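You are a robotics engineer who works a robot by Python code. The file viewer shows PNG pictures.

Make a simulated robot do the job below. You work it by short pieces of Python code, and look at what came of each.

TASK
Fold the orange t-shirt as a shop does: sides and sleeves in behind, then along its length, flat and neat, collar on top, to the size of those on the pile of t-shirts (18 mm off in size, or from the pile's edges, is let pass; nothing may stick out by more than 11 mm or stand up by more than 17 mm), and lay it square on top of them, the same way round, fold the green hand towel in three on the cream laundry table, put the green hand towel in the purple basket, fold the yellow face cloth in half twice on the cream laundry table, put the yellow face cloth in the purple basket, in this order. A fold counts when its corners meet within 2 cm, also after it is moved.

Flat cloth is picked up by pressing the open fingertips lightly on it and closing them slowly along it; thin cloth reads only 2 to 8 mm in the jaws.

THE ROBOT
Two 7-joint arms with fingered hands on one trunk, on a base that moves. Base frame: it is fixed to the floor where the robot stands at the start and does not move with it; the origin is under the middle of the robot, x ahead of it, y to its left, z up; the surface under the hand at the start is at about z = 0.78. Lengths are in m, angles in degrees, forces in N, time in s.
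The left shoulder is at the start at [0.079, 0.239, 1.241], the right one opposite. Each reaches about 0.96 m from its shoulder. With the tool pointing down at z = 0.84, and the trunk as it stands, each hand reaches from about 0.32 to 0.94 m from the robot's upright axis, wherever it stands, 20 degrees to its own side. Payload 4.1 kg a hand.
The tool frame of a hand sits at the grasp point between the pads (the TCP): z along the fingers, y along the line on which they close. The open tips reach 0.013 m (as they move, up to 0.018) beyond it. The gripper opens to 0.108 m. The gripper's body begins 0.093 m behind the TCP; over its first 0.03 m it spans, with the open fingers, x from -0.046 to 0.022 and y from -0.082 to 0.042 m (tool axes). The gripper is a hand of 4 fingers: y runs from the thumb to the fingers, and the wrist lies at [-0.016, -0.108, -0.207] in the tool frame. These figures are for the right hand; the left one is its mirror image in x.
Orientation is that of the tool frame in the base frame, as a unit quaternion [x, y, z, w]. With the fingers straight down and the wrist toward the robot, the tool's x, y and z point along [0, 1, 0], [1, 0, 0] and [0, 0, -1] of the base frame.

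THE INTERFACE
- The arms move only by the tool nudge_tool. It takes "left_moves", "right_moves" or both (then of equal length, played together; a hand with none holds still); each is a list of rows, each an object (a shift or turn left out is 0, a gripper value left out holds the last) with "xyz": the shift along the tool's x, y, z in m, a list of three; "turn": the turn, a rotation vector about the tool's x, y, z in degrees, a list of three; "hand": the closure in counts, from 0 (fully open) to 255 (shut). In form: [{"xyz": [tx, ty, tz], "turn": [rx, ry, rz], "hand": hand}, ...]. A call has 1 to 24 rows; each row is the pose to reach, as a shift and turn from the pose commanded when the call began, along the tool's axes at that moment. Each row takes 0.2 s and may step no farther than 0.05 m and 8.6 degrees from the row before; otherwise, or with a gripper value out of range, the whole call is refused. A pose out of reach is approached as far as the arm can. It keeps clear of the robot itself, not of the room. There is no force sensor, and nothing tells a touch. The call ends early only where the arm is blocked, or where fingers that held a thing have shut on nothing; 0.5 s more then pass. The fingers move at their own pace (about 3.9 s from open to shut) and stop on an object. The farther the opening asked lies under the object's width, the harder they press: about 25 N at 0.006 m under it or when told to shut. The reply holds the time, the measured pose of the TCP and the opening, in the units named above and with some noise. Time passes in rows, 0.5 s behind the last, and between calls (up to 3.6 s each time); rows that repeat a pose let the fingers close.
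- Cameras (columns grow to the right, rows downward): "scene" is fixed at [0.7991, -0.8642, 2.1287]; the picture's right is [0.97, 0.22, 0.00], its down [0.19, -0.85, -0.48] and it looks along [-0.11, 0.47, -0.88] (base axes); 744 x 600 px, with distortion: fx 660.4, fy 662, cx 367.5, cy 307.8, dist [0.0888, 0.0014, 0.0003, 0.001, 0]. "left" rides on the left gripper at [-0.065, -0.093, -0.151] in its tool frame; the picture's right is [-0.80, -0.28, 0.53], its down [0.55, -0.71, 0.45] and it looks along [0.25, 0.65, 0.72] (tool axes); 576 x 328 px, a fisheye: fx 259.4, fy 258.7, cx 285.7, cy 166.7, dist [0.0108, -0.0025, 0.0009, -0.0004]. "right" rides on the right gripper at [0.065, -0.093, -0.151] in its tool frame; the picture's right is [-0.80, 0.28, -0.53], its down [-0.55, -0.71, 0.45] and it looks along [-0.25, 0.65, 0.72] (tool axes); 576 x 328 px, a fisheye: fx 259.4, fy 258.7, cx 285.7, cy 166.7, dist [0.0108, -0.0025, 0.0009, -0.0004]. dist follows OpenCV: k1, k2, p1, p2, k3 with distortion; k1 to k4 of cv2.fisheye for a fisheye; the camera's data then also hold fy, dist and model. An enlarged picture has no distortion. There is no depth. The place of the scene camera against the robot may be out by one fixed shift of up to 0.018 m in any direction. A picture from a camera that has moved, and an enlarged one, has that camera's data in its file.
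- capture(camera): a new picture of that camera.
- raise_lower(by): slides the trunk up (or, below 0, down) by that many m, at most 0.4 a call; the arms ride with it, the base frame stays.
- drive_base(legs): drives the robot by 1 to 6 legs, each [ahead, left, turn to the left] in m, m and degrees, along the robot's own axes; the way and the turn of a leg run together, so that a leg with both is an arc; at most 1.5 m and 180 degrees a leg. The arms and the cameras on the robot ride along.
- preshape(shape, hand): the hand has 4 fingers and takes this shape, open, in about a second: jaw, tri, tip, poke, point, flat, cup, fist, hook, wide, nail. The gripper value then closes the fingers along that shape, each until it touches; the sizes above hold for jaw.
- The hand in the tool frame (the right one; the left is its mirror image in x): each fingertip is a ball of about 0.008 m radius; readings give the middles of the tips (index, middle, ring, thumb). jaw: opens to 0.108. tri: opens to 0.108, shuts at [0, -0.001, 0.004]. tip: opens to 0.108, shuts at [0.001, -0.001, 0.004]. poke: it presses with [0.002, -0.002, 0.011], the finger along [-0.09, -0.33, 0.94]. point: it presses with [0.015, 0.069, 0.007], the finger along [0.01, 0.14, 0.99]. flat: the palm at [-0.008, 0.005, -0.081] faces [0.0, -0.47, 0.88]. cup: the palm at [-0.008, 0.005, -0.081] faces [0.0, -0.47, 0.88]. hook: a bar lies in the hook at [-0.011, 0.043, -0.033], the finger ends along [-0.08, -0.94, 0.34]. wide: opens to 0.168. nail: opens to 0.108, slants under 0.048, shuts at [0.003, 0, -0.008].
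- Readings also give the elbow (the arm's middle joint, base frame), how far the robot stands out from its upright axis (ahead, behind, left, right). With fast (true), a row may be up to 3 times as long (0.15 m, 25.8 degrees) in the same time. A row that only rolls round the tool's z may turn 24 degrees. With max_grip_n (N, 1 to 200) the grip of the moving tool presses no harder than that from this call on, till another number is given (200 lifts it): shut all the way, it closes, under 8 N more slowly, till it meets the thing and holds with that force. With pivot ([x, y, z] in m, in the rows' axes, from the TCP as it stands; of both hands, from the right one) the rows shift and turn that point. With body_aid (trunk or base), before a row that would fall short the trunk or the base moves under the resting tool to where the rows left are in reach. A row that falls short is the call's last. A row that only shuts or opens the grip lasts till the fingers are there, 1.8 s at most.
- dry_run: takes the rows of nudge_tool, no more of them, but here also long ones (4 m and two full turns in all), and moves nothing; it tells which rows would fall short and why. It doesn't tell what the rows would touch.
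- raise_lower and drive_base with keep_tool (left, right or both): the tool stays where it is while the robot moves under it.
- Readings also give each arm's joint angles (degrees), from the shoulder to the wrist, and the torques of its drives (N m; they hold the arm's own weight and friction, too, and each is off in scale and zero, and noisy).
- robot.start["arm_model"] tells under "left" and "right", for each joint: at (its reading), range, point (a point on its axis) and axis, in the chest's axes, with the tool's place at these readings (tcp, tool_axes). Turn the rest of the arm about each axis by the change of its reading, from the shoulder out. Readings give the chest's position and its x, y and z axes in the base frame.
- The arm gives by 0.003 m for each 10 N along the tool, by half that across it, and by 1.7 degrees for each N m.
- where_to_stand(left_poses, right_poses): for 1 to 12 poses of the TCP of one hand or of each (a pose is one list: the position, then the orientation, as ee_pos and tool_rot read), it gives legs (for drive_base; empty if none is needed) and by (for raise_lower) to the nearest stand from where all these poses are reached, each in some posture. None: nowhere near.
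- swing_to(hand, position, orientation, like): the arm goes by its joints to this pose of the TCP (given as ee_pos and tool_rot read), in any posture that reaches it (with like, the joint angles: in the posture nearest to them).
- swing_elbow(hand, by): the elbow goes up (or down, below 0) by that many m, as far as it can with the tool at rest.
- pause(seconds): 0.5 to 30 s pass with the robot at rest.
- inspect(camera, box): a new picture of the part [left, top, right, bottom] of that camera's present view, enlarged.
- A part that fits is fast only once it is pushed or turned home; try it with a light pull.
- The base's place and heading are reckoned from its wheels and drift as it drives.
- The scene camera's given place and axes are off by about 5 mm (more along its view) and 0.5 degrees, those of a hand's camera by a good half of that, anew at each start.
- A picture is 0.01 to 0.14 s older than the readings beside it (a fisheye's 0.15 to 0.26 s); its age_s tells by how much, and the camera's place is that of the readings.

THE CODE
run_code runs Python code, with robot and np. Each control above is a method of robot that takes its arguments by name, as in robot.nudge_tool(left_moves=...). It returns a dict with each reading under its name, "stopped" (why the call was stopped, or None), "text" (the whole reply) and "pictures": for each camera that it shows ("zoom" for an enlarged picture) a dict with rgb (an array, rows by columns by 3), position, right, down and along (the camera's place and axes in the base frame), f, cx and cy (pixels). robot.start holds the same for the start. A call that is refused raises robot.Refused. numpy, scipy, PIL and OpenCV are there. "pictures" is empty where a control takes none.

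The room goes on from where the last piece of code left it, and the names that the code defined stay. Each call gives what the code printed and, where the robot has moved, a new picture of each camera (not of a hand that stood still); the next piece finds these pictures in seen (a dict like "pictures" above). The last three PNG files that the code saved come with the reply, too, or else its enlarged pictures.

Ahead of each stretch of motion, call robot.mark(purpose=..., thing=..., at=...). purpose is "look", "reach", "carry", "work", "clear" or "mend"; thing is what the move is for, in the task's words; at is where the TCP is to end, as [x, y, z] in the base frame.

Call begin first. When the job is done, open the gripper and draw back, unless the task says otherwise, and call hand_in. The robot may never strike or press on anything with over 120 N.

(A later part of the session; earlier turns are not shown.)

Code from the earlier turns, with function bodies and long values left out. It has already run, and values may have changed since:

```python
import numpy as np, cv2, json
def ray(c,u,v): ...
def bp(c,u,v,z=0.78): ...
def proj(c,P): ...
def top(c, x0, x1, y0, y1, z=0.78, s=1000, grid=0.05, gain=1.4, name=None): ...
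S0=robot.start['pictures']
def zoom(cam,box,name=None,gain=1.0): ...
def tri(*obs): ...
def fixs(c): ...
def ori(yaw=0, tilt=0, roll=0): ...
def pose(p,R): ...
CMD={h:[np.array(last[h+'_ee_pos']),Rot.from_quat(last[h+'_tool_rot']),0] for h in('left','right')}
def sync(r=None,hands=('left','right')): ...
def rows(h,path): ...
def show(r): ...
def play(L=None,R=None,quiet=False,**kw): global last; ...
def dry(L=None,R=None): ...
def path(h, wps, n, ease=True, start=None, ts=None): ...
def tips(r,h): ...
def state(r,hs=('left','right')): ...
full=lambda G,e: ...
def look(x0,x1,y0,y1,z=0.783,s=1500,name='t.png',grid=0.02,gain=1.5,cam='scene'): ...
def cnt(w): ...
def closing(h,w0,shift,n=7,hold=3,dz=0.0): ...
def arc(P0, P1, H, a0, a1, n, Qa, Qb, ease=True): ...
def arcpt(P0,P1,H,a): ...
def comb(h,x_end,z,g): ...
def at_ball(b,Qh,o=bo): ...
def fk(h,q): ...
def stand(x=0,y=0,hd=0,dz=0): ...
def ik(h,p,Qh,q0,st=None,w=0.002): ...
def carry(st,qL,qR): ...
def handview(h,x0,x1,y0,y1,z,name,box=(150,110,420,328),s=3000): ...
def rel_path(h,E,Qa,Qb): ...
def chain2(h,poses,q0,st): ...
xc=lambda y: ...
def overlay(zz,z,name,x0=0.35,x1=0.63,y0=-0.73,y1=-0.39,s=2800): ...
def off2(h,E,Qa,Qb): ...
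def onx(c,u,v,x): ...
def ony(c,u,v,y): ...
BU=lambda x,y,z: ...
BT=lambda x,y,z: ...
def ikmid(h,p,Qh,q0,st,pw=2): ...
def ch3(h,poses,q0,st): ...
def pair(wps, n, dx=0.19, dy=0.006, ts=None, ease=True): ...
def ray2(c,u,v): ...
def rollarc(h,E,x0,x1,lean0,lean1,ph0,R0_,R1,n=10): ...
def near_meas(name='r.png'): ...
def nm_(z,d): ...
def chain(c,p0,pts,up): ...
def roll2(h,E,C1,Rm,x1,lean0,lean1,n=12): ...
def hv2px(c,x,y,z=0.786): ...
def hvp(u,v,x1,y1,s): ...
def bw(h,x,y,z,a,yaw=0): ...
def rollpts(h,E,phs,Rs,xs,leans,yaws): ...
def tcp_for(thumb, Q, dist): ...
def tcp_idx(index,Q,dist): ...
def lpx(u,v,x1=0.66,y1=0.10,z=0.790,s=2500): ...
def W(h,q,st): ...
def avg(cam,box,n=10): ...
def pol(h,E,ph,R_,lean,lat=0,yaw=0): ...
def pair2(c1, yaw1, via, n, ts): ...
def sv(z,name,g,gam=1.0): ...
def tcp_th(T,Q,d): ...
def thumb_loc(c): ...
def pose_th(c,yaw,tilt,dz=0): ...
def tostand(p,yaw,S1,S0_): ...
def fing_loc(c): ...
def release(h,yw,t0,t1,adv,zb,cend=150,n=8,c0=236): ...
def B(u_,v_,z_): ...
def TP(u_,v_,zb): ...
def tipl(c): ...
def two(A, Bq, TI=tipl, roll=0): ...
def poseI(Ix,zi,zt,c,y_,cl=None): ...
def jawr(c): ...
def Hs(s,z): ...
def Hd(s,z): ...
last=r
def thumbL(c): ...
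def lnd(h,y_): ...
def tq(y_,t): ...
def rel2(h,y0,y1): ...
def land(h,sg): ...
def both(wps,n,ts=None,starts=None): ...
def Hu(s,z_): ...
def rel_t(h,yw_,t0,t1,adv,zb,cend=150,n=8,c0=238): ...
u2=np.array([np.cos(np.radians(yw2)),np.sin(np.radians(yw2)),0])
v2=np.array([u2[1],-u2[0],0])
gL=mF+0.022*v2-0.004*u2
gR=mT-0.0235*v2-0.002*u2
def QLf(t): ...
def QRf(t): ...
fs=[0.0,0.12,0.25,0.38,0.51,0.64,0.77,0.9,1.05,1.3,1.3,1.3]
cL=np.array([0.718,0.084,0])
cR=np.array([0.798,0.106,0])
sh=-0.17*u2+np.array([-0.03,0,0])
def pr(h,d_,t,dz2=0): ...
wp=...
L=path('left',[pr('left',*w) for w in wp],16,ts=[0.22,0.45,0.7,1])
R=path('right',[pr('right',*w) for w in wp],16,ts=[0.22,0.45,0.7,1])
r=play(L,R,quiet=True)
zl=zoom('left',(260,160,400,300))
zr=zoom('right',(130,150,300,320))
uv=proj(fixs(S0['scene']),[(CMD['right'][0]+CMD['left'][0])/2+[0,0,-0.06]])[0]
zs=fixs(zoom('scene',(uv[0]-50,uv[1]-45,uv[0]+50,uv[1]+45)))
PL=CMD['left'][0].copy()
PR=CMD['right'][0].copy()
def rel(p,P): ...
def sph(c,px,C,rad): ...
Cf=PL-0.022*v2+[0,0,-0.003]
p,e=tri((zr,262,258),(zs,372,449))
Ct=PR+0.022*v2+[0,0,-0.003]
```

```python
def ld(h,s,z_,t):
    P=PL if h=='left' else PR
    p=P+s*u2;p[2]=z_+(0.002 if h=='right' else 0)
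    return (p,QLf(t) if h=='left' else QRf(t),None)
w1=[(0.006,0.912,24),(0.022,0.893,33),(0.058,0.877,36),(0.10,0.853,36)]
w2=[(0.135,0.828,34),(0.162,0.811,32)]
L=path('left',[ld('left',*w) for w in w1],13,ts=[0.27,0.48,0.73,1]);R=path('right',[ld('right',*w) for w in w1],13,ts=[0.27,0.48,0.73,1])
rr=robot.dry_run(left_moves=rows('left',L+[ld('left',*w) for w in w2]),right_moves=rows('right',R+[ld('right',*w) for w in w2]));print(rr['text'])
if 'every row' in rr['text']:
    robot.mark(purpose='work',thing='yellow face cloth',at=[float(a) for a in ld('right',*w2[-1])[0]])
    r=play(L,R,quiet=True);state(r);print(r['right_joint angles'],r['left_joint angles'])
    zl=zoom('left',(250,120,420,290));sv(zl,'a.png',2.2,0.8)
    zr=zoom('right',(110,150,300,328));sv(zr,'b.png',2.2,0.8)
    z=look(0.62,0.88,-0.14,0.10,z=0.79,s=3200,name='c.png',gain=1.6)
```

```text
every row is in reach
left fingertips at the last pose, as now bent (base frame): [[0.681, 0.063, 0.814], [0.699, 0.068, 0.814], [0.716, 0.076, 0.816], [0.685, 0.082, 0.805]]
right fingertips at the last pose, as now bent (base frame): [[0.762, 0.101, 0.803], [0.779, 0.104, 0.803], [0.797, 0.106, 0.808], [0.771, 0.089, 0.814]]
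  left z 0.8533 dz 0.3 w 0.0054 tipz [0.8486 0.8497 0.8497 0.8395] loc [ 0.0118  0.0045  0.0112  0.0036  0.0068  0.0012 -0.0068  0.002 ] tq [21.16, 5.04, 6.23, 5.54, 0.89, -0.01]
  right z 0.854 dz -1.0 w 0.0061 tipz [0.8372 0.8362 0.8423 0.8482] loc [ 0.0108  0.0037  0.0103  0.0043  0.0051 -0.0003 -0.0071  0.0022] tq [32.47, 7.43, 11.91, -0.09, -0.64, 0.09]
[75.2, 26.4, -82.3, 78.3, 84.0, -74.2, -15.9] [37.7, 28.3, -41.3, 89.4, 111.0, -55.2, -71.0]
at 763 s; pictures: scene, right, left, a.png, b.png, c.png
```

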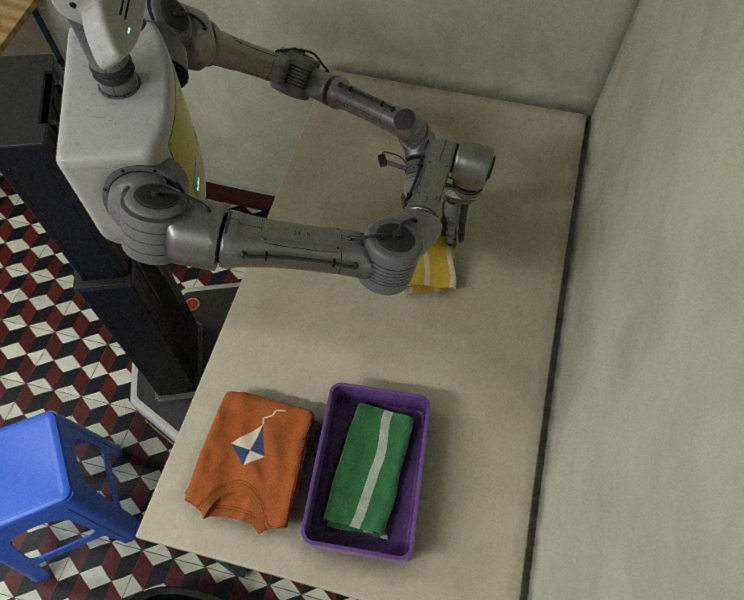

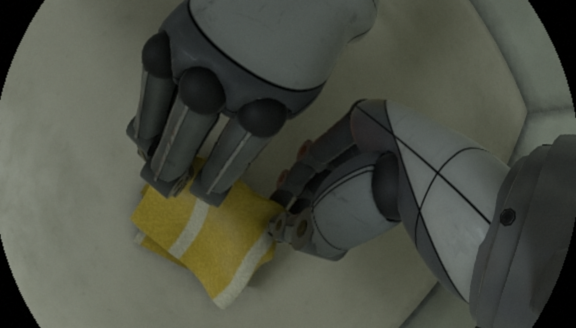

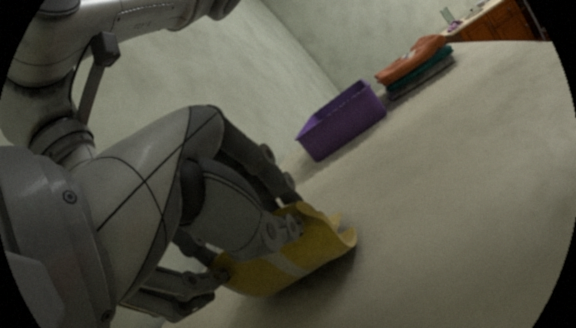

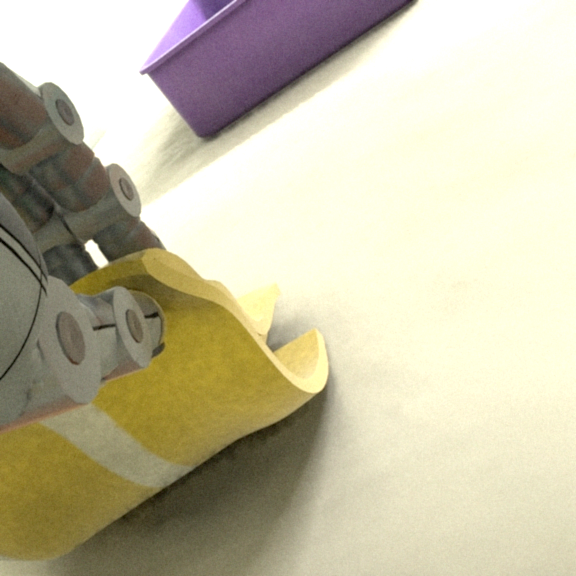

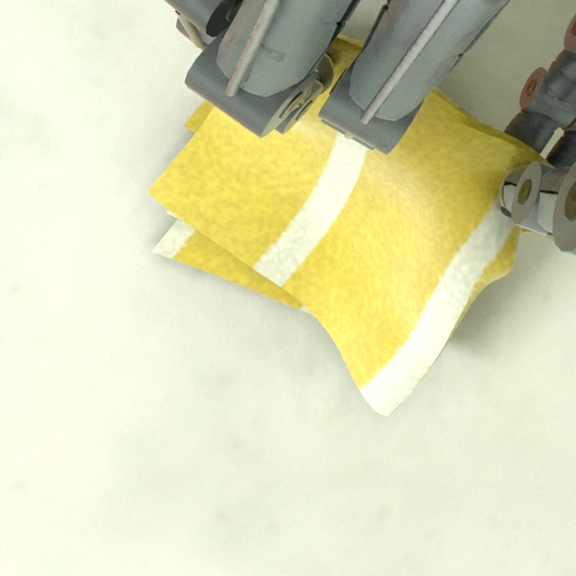

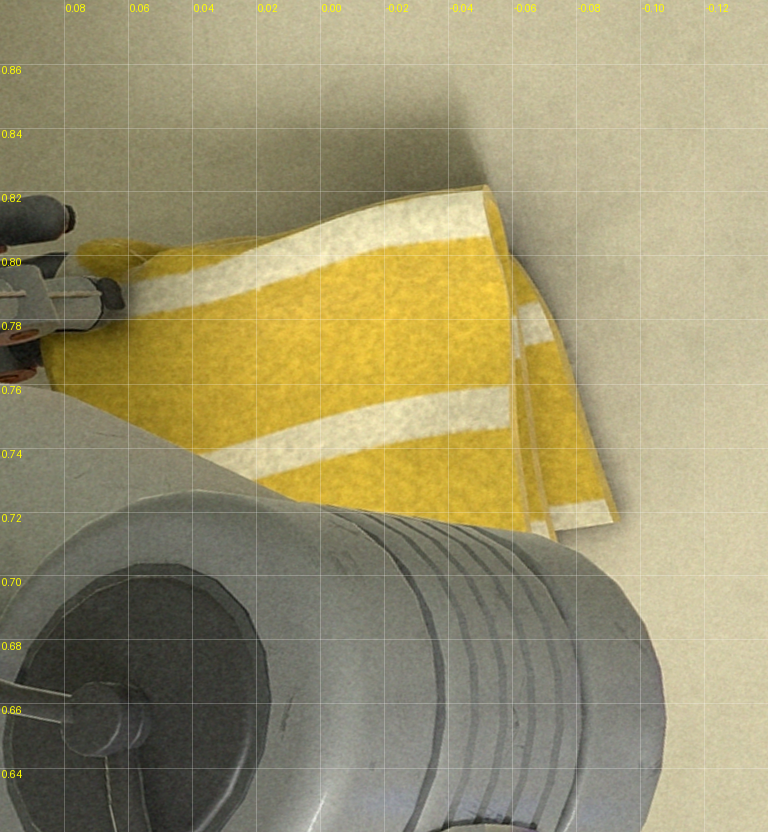

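```python
PLn=CMD['left'][0]
print('white low',rel(bp(zr,152,252,0.786),PLn),bp(zr,152,252,0.786))
print('yellow low',rel(bp(zr,185,125,0.783),PLn),rel(bp(zl,318,330,0.783),PLn),tri((zr,185,125),(zl,318,330)))
p,e=tri((zr,150,190),(zl,275,287));print('top',rel(p,PLn),e)
p,e=tri((zr,152,252),(zl,275,287));print('alt',rel(p,PLn),e)
p,e=tri((zr,152,252),(z,*proj(z,[[0.717,-0.092,0.79]])[0]));print('white tri',rel(p,PLn),e)
p,e=tri((zr,387,413),(z,*proj(z,[[0.821,-0.052,0.79]])[0]));print('top tube',rel(p,PLn),e)
zl2=avg('left',(300,165,370,245),3);sv(zl2,'a.png',1.9,0.9)
zr2=avg('right',(120,170,210,270),3);sv(zr2,'b.png',1.9,0.9)
```

```text
white low [-0.1028 -0.0054  0.786 ] [ 0.716  -0.0865  0.786 ]
yellow low [-0.0569 -0.0233  0.783 ] [-0.0602 -0.0225  0.783 ] (array([ 0.6891, -0.0448,  0.7851]), array([0.0002, 0.0002]))
top [-0.0795 -0.0168  0.7954] [0.0005 0.0005]
alt [-0.1059 -0.0084  0.7817] [0.0025 0.0025]
white tri [-0.1043 -0.0055  0.7829] [0.0004 0.0004]
top tube [-0.1043  0.1008  0.8123] [0.0004 0.0004]
at 763 s; pictures: a.png, b.png
```

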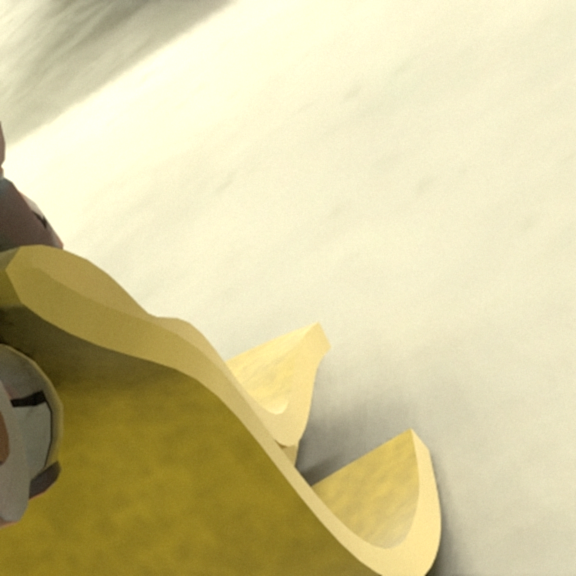

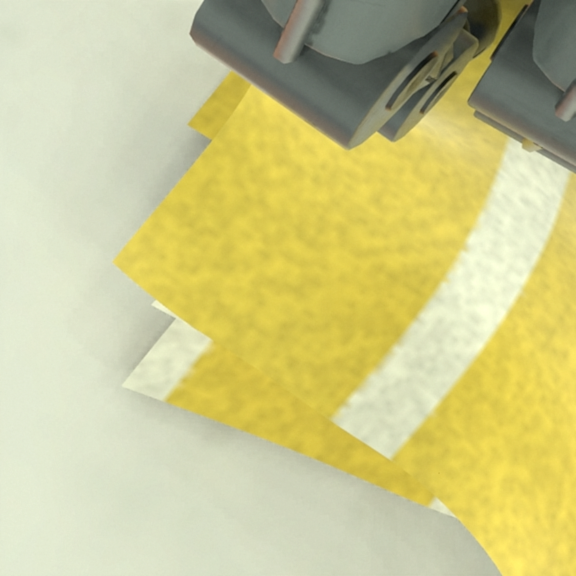

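```python
w2=[(0.125,0.841,35),(0.15,0.830,34)]
L=path('left',[ld('left',*w) for w in w2],6,ease=False);R=path('right',[ld('right',*w) for w in w2],6,ease=False)
r=play(L,R,quiet=True);state(r);print(r['right_joint angles'],r['left_joint angles'])
zl=zoom('left',(280,140,370,240));sv(zl,'a.png',1.9,0.9)
zr=zoom('right',(90,160,260,328));sv(zr,'b.png',2.0,0.9)
z=look(0.62,0.86,-0.10,0.12,z=0.79,s=3400,name='c.png',gain=1.6)
```

```text
left z 0.8296 dz -0.4 w 0.0051 tipz [0.8246 0.8257 0.8258 0.816 ] loc [ 0.0118  0.0045  0.0112  0.0036  0.0068  0.0012 -0.0068  0.002 ] tq [20.91, 6.55, 6.78, 5.26, 0.98, -0.02]
  right z 0.8315 dz -0.5 w 0.0061 tipz [0.8149 0.8139 0.8199 0.8255] loc [ 0.0108  0.0037  0.0103  0.0043  0.0051 -0.0003 -0.0071  0.0022] tq [32.49, 7.49, 10.68, 0.1, -0.64, 0.09]
[74.7, 18.4, -81.6, 68.8, 83.5, -72.4, -17.7] [35.8, 30.8, -38.9, 86.3, 112.9, -59.9, -75.7]
at 765 s; pictures: scene, right, left, a.png, b.png, c.png
```

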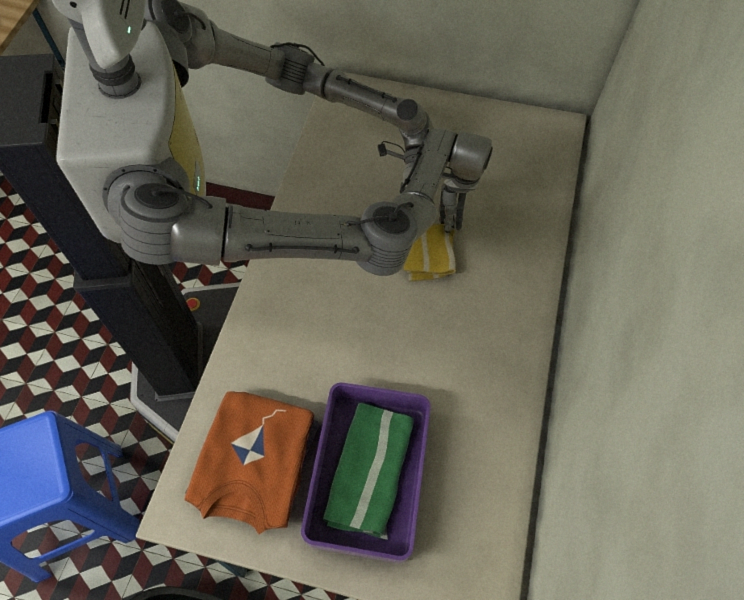

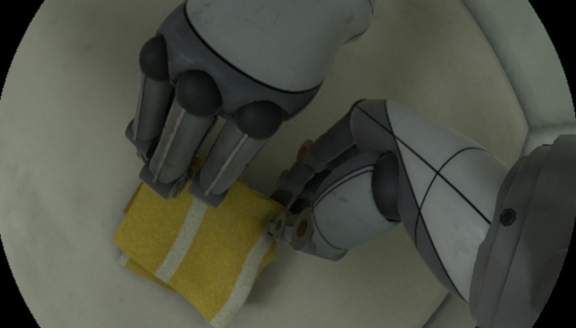

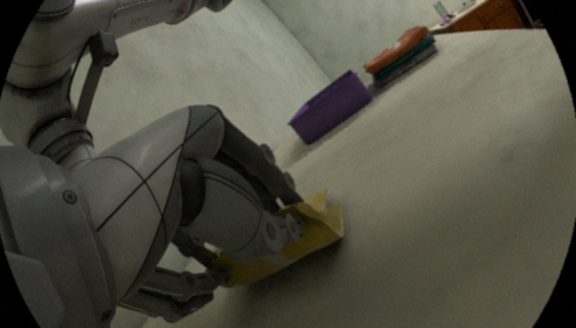

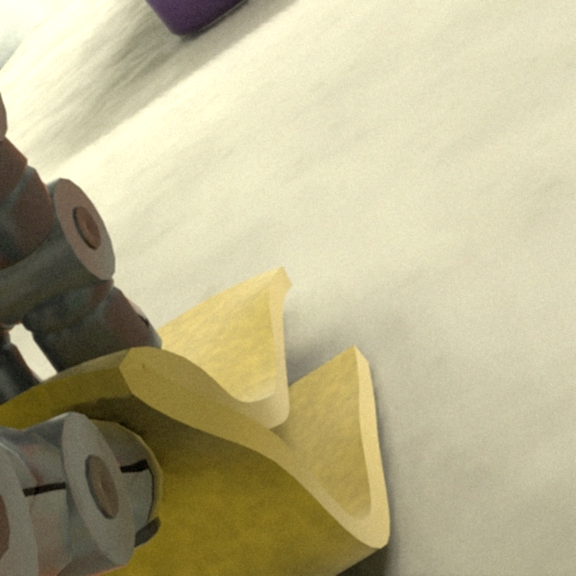

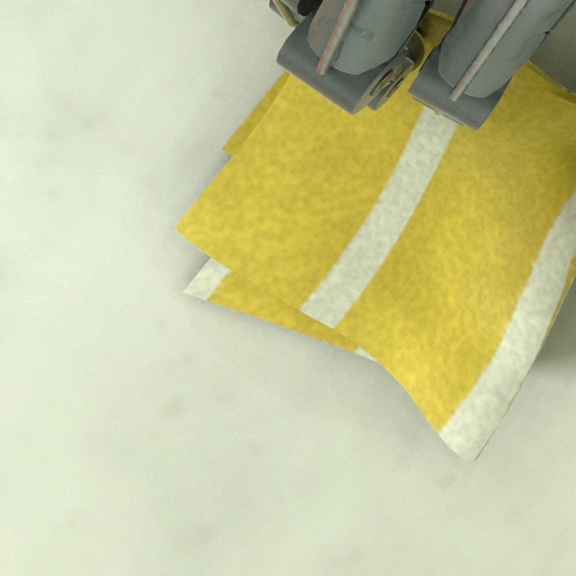

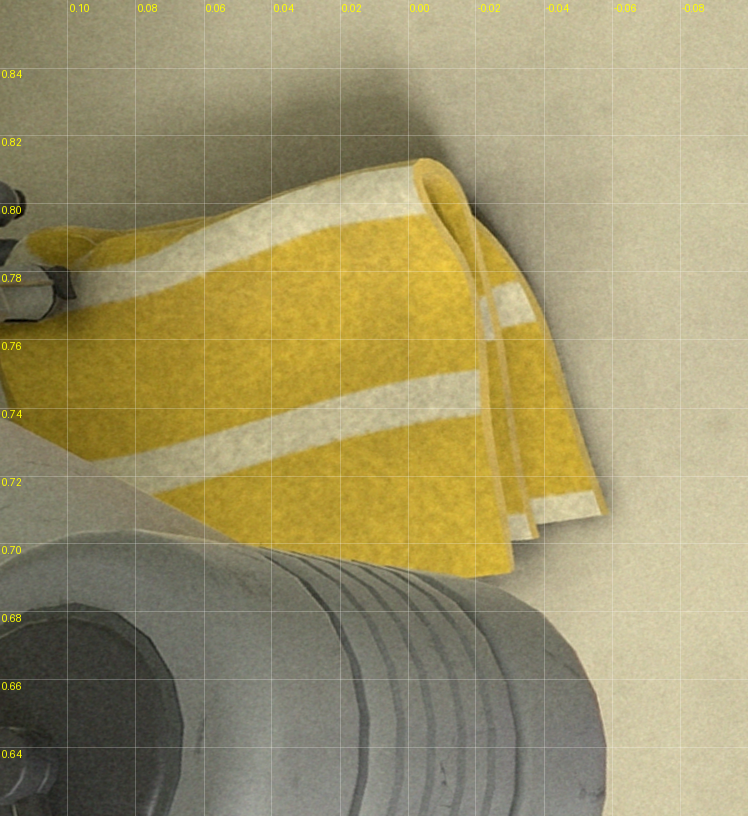

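```python
PLn=CMD['left'][0]
def sc(x,y): return (z,*proj(z,[[x,y,0.79]])[0])
p,e=tri((zr,182,293),sc(0.7085,-0.057));print('white low',rel(p,PLn),e)
p,e=tri((zr,223,150),(zl,357,347));print('yellow low',rel(p,PLn),e)
p,e=tri((zr,175,230),(zl,283,270),sc(0.6915,-0.030));print('top',rel(p,PLn),e)
print('white up',rel(bp(*sc(0.7015,-0.037),0.789),PLn))
print('belly',rel(bp(zl,385,545,0.784),PLn))
p,e=tri((zr,472,459),sc(0.812,-0.003));print('top tube',rel(p,PLn),e)
print(tips(last,'left')-PLn)
```

```text
white low [-0.1184 -0.0069  0.7835] [0.0007 0.0007]
yellow low [-0.0711 -0.0236  0.7842] [0.0003 0.0003]
top [-0.0957 -0.0178  0.7954] [0.0009 0.0009 0.0002]
white up [-0.1009 -0.0092  0.789 ]
belly [-0.0106 -0.0197  0.784 ]
top tube [-0.1085  0.1014  0.8172] [0.0004 0.0004]
[[-0.0069 -0.0113  0.0026]
 [ 0.0107 -0.0066  0.0037]
 [ 0.029   0.0023  0.0038]
 [-0.0013  0.0067 -0.006 ]]
at 765 s; pictures: none, as the robot has not moved
```

```python
off=(gR-gL)/2;offv=float(off@v2);print(offv)
def pose2(h,c,ax,t,dzl=0):
    vv=np.array([np.sin(np.radians(ax)),-np.cos(np.radians(ax)),0])
    if h=='left':return (np.array(c)-offv*vv+[0,0,dzl],ori(ax-180,1.8+t,2.5),None)
    return (np.array(c)+offv*vv+[0,0,0.002],ori(ax,1.6-t,2.5),None)
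cN=(CMD['left'][0]+CMD['right'][0])/2;cN[2]=0.83;print(cN)
wp=[(cN-0.03*u2+[0,0,0.055],102,22),(cN-0.045*u2+[0,0,0.10],96,4),(np.array([0.715,0.015,0.93]),68,-12)]
L=path('left',[pose2('left',*w) for w in wp],16,ts=[0.28,0.55,1]);R=path('right',[pose2('right',*w) for w in wp],16,ts=[0.28,0.55,1])
ex=[(np.array([0.725,0.04,0.87]),68,-12),(np.array([0.715,0.015,0.80]),68,0)]
rr=robot.dry_run(left_moves=rows('left',L+[pose2('left',*w) for w in ex]),right_moves=rows('right',R+[pose2('right',*w) for w in ex]));print(rr['text'])
```

```text
0.04304337222796131
[0.7315 0.0733 0.83  ]
every row is in reach
left fingertips at the last pose, as now bent (base frame): [[0.662, 0.025, 0.795], [0.679, 0.019, 0.797], [0.699, 0.016, 0.8], [0.677, 0.039, 0.797]]
right fingertips at the last pose, as now bent (base frame): [[0.752, 0.013, 0.798], [0.768, 0.005, 0.797], [0.782, -0.006, 0.8], [0.752, -0.006, 0.799]]
at 765 s; pictures: scene
```

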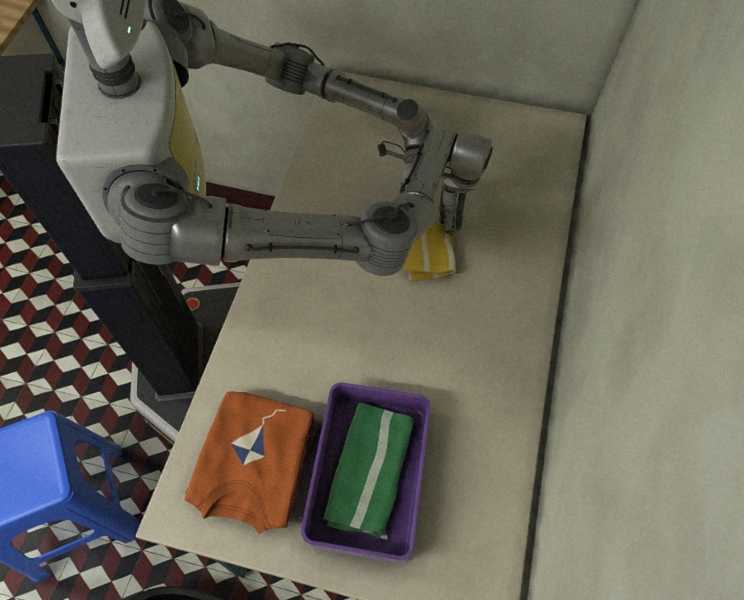

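```python
robot.mark(purpose='mend',thing='yellow face cloth',at=[float(a) for a in R[-1][0]])
r=play(L,R,quiet=True);state(r);print(r['right_joint angles'],r['left_joint angles'])
zl=zoom('left',(250,150,410,310));sv(zl,'a.png',2.2,0.8)
zr=zoom('right',(110,140,298,328));sv(zr,'b.png',2.0,0.8)
uv=proj(fixs(S0['scene']),[(CMD['right'][0]+CMD['left'][0])/2+[0,0,-0.06]])[0]
zs=fixs(zoom('scene',(uv[0]-55,uv[1]-50,uv[0]+55,uv[1]+50)));sv(zs,'c.png',1.7)
```

```text
left z 0.9301 dz 0.1 w 0.0042 tipz [0.9156 0.9164 0.9212 0.9204] loc [ 0.0112  0.0042  0.0098  0.0044  0.0065  0.001  -0.0088  0.0033] tq [23.35, 6.04, 8.48, 1.79, -0.2, 0.22]
  right z 0.9308 dz -1.2 w 0.0064 tipz [0.9216 0.9206 0.9232 0.9209] loc [ 0.0105  0.0042  0.0103  0.0043  0.0051 -0.0003 -0.006   0.0006] tq [24.2, 9.62, 12.83, 2.99, -0.7, 0.56]
[44.2, 52.0, -58.6, 119.3, 41.9, -44.4, 31.7] [67.1, 30.5, -62.6, 101.8, 93.5, -79.2, -53.5]
at 769 s; pictures: scene, right, left, a.png, b.png, c.png
```

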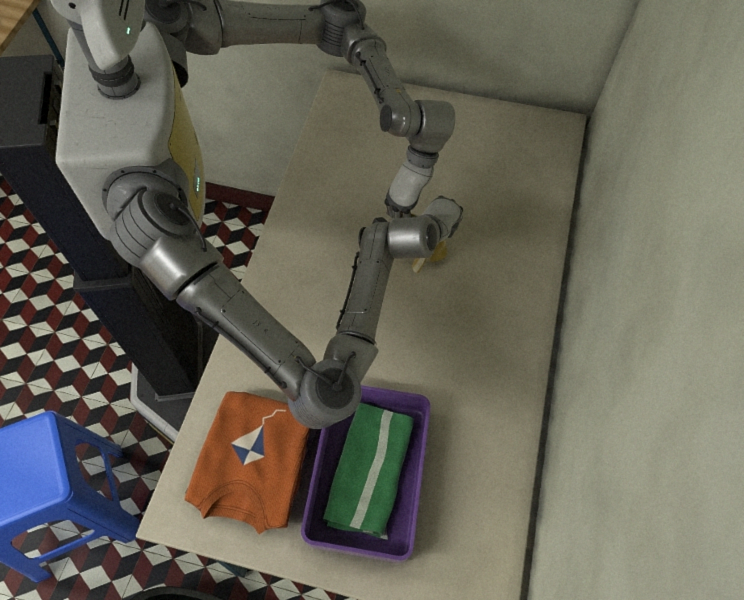

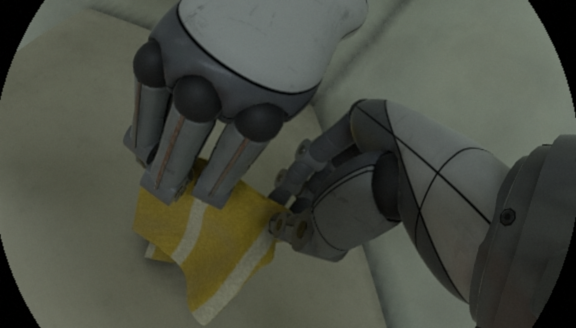

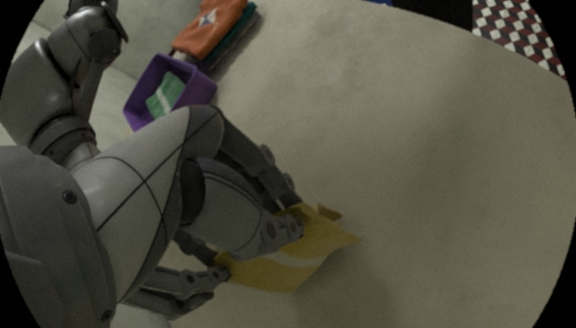

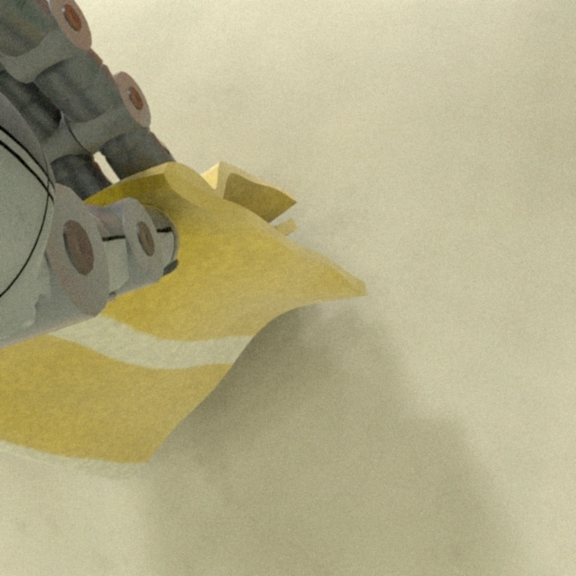

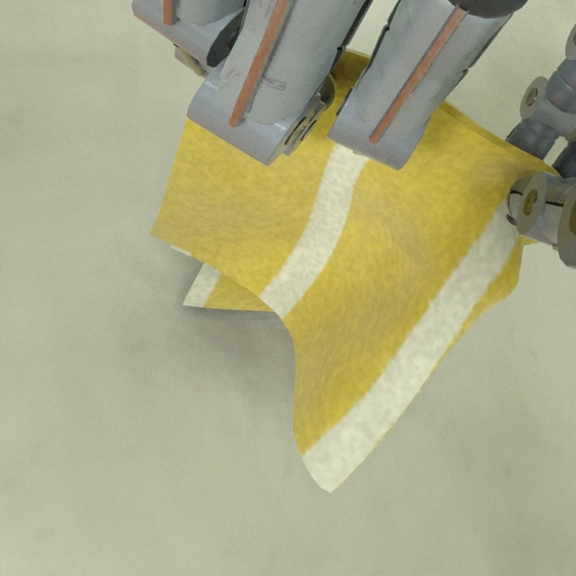

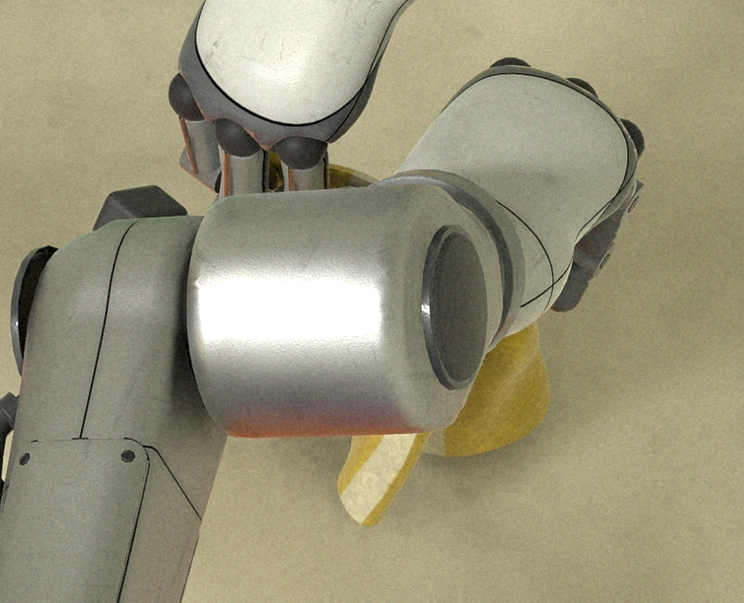

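```python
ax=68;u2=np.array([np.cos(np.radians(ax)),np.sin(np.radians(ax)),0]);v2=np.array([u2[1],-u2[0],0])
PLn=CMD['left'][0];print(PLn,CMD['right'][0])
p,e=tri((zr,182,305),(zl,297,226));print('inner1',rel(p,PLn),e)
p,e=tri((zr,150,234),(zl,297,203));print('outer2',rel(p,PLn),e)
Cf=PLn-0.022*v2+[0,0,-0.003]
print('outer1',rel(sph(zl,(366,294),Cf,0.105),PLn))
p,e=tri((zr,331,491),(zs,366,525));print('tube2',rel(p,PLn),e)
p,e=tri((zl,150,461),(zs,545,415));print('tube1',rel(p,PLn),e)
```

```text
[0.6751 0.0311 0.93  ] [ 0.7549 -0.0011  0.932 ]
inner1 [-0.0137  0.0042  0.7765] [0.0033 0.0033]
outer2 [-0.0114 -0.0138  0.8192] [0.0008 0.0008]
outer1 [ 0.0276 -0.0195  0.8257]
tube2 [-0.0669  0.0828  0.8364] [0.0009 0.0009]
tube1 [0.0405 0.099  0.791 ] [0.0036 0.0036]
at 769 s; pictures: none, as the robot has not moved
```

```python
cH=np.array([0.715,0.015,0.93])
def cs_(s,z_):
    p=cH+s*u2;p[2]=z_;return p
wp=[(cs_(-0.035,0.92),68,-14),(cs_(-0.075,0.905),68,-16),(cs_(-0.10,0.893),68,-16)]
L=path('left',[pose2('left',*w) for w in wp],9);R=path('right',[pose2('right',*w) for w in wp],9)
rr=robot.dry_run(left_moves=rows('left',L),right_moves=rows('right',R));print(rr['text'][:100])
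if 'every row' in rr['text']:
    robot.mark(purpose='mend',thing='yellow face cloth',at=[float(a) for a in R[-1][0]])
    r=play(L,R,quiet=True);state(r);print(r['right_joint angles'],r['left_joint angles'],r['right_elbow'])
    zl=zoom('left',(240,150,420,328));sv(zl,'a.png',2.2,0.8)
    zr=zoom('right',(110,140,298,328));sv(zr,'b.png',2.0,0.8)
    uv=proj(fixs(S0['scene']),[(CMD['right'][0]+CMD['left'][0])/2+[0,0,-0.06]])[0]
    zs=fixs(zoom('scene',(uv[0]-55,uv[1]-50,uv[0]+55,uv[1]+50)));sv(zs,'c.png',1.7)
```

```text
every row is in reach
left fingertips at the last pose, as now bent (base frame): [[0.627, -0.066, 0
  left z 0.8929 dz -0.1 w 0.0042 tipz [0.8778 0.8786 0.8834 0.8838] loc [ 0.0112  0.0042  0.0098  0.0044  0.0065  0.001  -0.0088  0.0033] tq [21.72, 3.84, 8.25, 2.39, -0.36, 0.39]
  right z 0.8947 dz -0.3 w 0.0064 tipz [0.8864 0.8853 0.8874 0.8844] loc [ 0.0105  0.0042  0.0103  0.0043  0.0051 -0.0003 -0.006   0.0006] tq [17.04, 12.19, 11.66, 4.17, -0.68, 0.72]
[27.4, 62.8, -54.4, 127.2, 34.5, -32.8, 30.0] [67.2, 21.4, -70.6, 106.0, 82.4, -75.5, -39.4] [0.554, -0.575, 1.083]
at 772 s; pictures: scene, right, left, a.png, b.png, c.png
```

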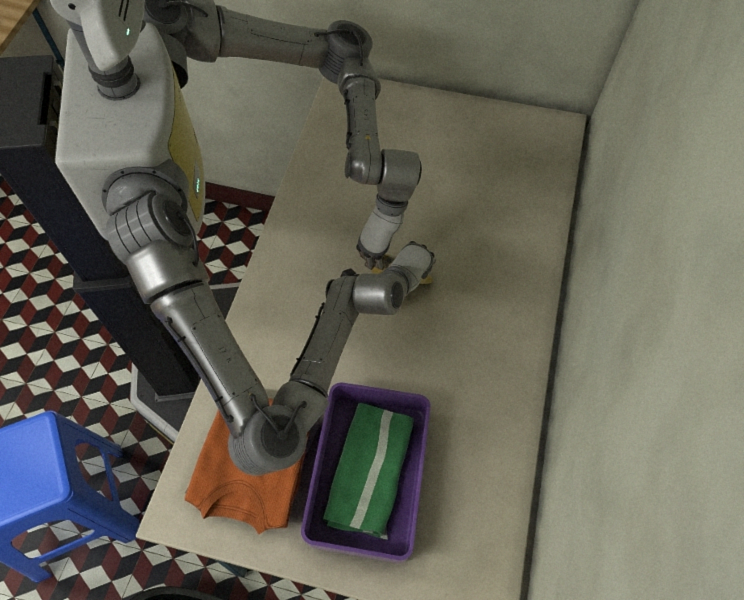

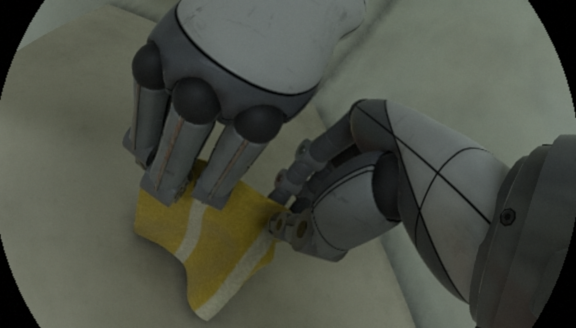

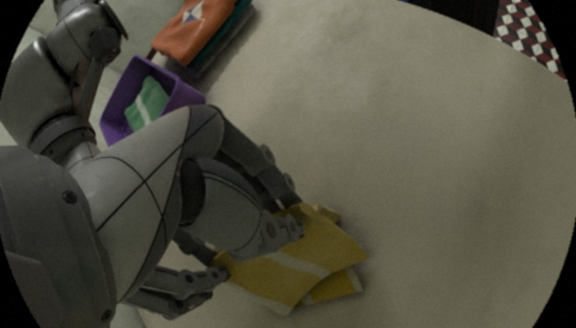

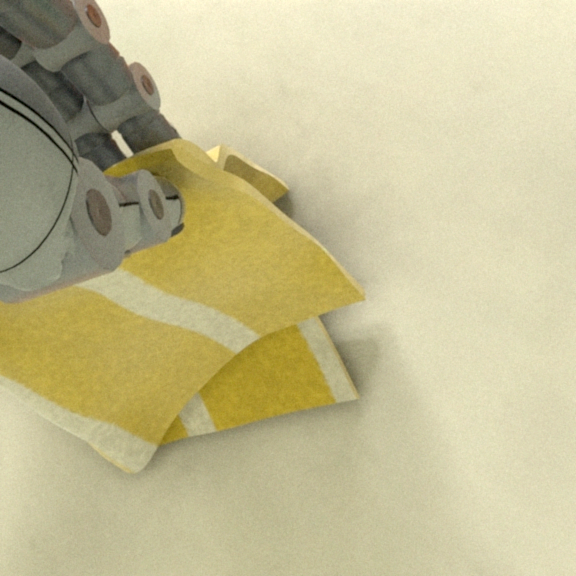

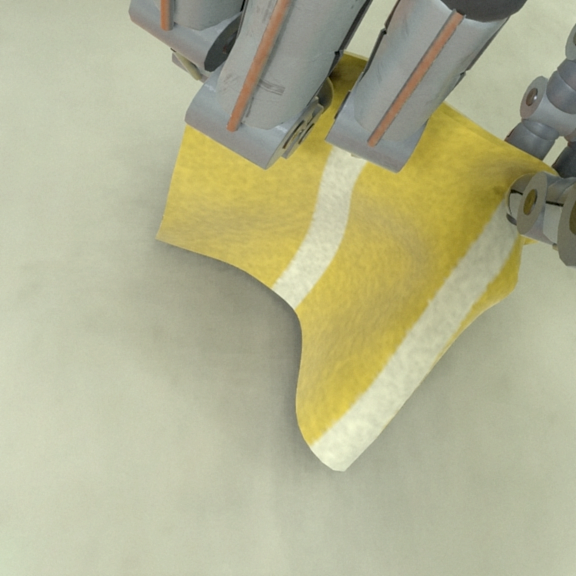

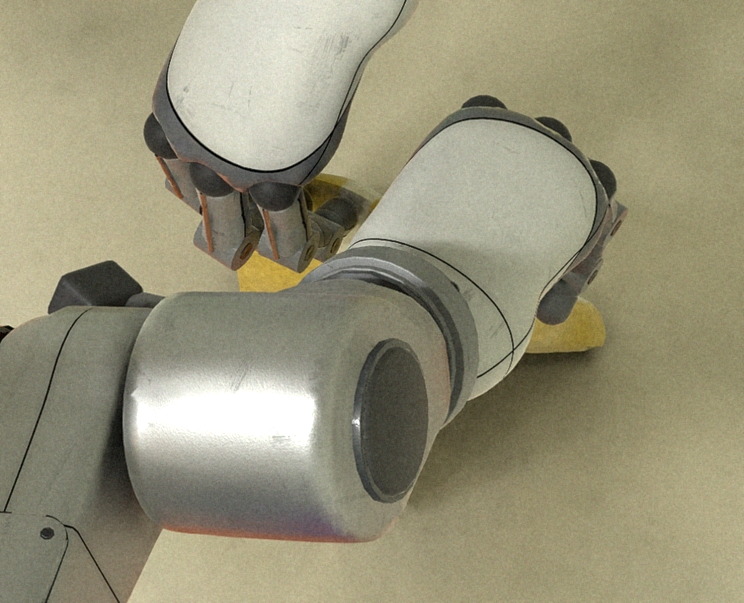

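```python
wp=[(cs_(-0.085,0.888),68,-14),(cs_(-0.065,0.878),68,-9),(cs_(-0.058,0.862),68,-4),(cs_(-0.06,0.845),68,-1)]
L=path('left',[pose2('left',*w) for w in wp],10);R=path('right',[pose2('right',*w) for w in wp],10)
r=play(L,R,quiet=True);state(r)
zl=zoom('left',(240,110,450,328));sv(zl,'a.png',2.2,0.8)
zr=zoom('right',(90,120,298,328));sv(zr,'b.png',2.0,0.8)
```

```text
left z 0.8448 dz -0.2 w 0.0045 tipz [0.8324 0.833  0.8371 0.8349] loc [ 0.0112  0.0042  0.0098  0.0044  0.0065  0.001  -0.007   0.0017] tq [23.03, 4.17, 8.08, 3.15, -0.02, 0.18]
  right z 0.8459 dz -1.1 w 0.0061 tipz [0.8346 0.8337 0.8373 0.8371] loc [ 0.0105  0.0042  0.0103  0.0043  0.0051 -0.0003 -0.006   0.0006] tq [21.33, 10.21, 12.23, 3.71, -0.7, 0.62]
at 775 s; pictures: scene, right, left, a.png, b.png
```

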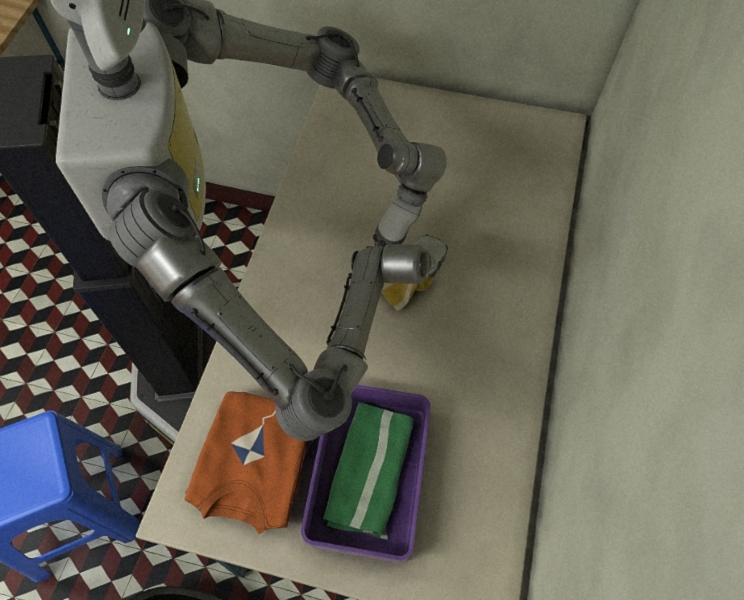

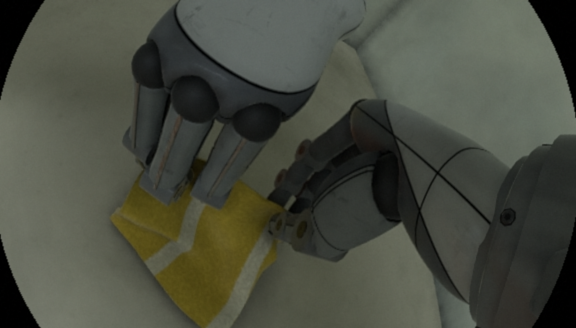

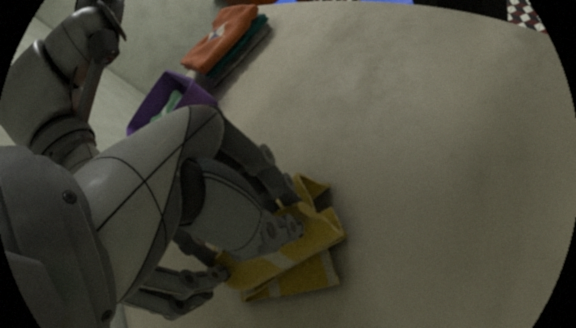

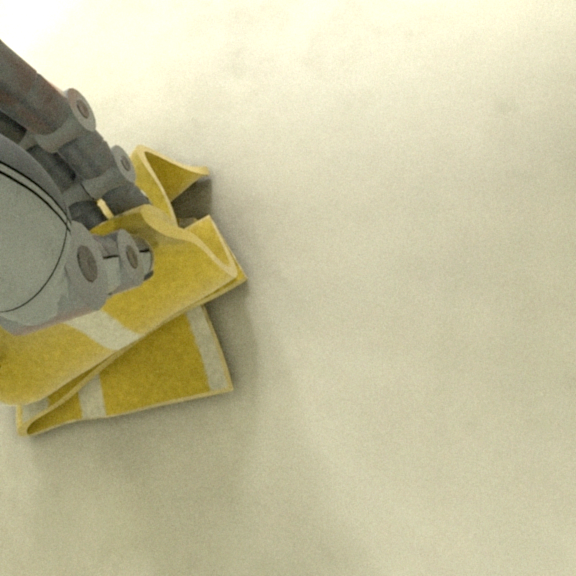

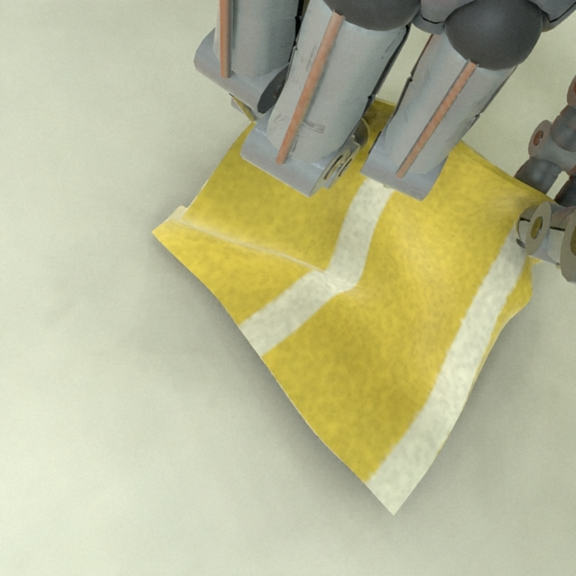

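```python
wp=[(cs_(-0.068,0.825),68,0),(cs_(-0.075,0.806),68,0)]
L=path('left',[pose2('left',*w) for w in wp],5);R=path('right',[pose2('right',*w) for w in wp],5)
r=play(L,R,quiet=True)
robot.mark(purpose='clear',thing='yellow face cloth',at=[float(a) for a in R[-1][0]-0.1*u2+[0,0,0.06]])
pl,ql,_=L[-1];pr_,qr,_=R[-1]
L=[(pl,ql,c) for c in(235,215,195,175,166)]+[(pl+[0,0,dz],ql,166) for dz in(0.012,0.035)];R=[(pr_,qr,c) for c in(235,215,195,175,166)]+[(pr_+[0,0,dz],qr,166) for dz in(0.012,0.035)]
L+=path('left',[(pl+0.05*u2+[0,0,0.07],ql,None),(pl+0.13*u2+[0,0,0.08],ql,None)],6,start=(L[-1][0],ql,166))
R+=path('right',[(pr_-0.04*u2+[0,0,0.07],qr,None),(pr_-0.10*u2+[0,0,0.08],qr,None)],6,start=(R[-1][0],qr,166))
rr=robot.dry_run(left_moves=rows('left',L),right_moves=rows('right',R));print(rr['text'][:100])
r=play(L,R,quiet=True);state(r);print(r['right_joint angles'],r['left_joint angles'],r['right_elbow'])
z=look(0.54,0.86,-0.24,0.14,z=0.787,s=2300,name='c.png',gain=1.6)
zl=handview('left',0.54,0.86,-0.24,0.14,0.787,'a.png',box=(200,0,576,328),s=2300)
zr=handview('right',0.54,0.86,-0.24,0.14,0.787,'b.png',box=(0,0,400,328),s=2300)
```

```text
every row is in reach
left fingertips at the last pose, as now bent (base frame): [[0.684, 0.076, 0.
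  left z 0.8856 dz -0.4 w 0.0371 tipz [0.8738 0.875  0.8799 0.8733] loc [ 0.0259  0.0042  0.0271  0.0039  0.0271 -0.0003 -0.0269  0.0035] tq [25.07, 7.51, 8.2, 2.55, 0.02, 0.4]
  right z 0.8874 dz -0.6 w 0.0365 tipz [0.8767 0.875  0.8787 0.8757] loc [ 0.0262  0.0038  0.0263  0.0047  0.0272  0.0003 -0.0271  0.0029] tq [17.12, 13.73, 10.98, 3.72, -0.49, 0.68]
[33.7, 72.6, -60.3, 133.7, 46.1, -43.1, 28.9] [61.4, 31.4, -57.8, 86.9, 103.7, -80.2, -73.0] [0.562, -0.599, 1.15]
at 780 s; pictures: scene, right, left, c.png, a.png, b.png
```

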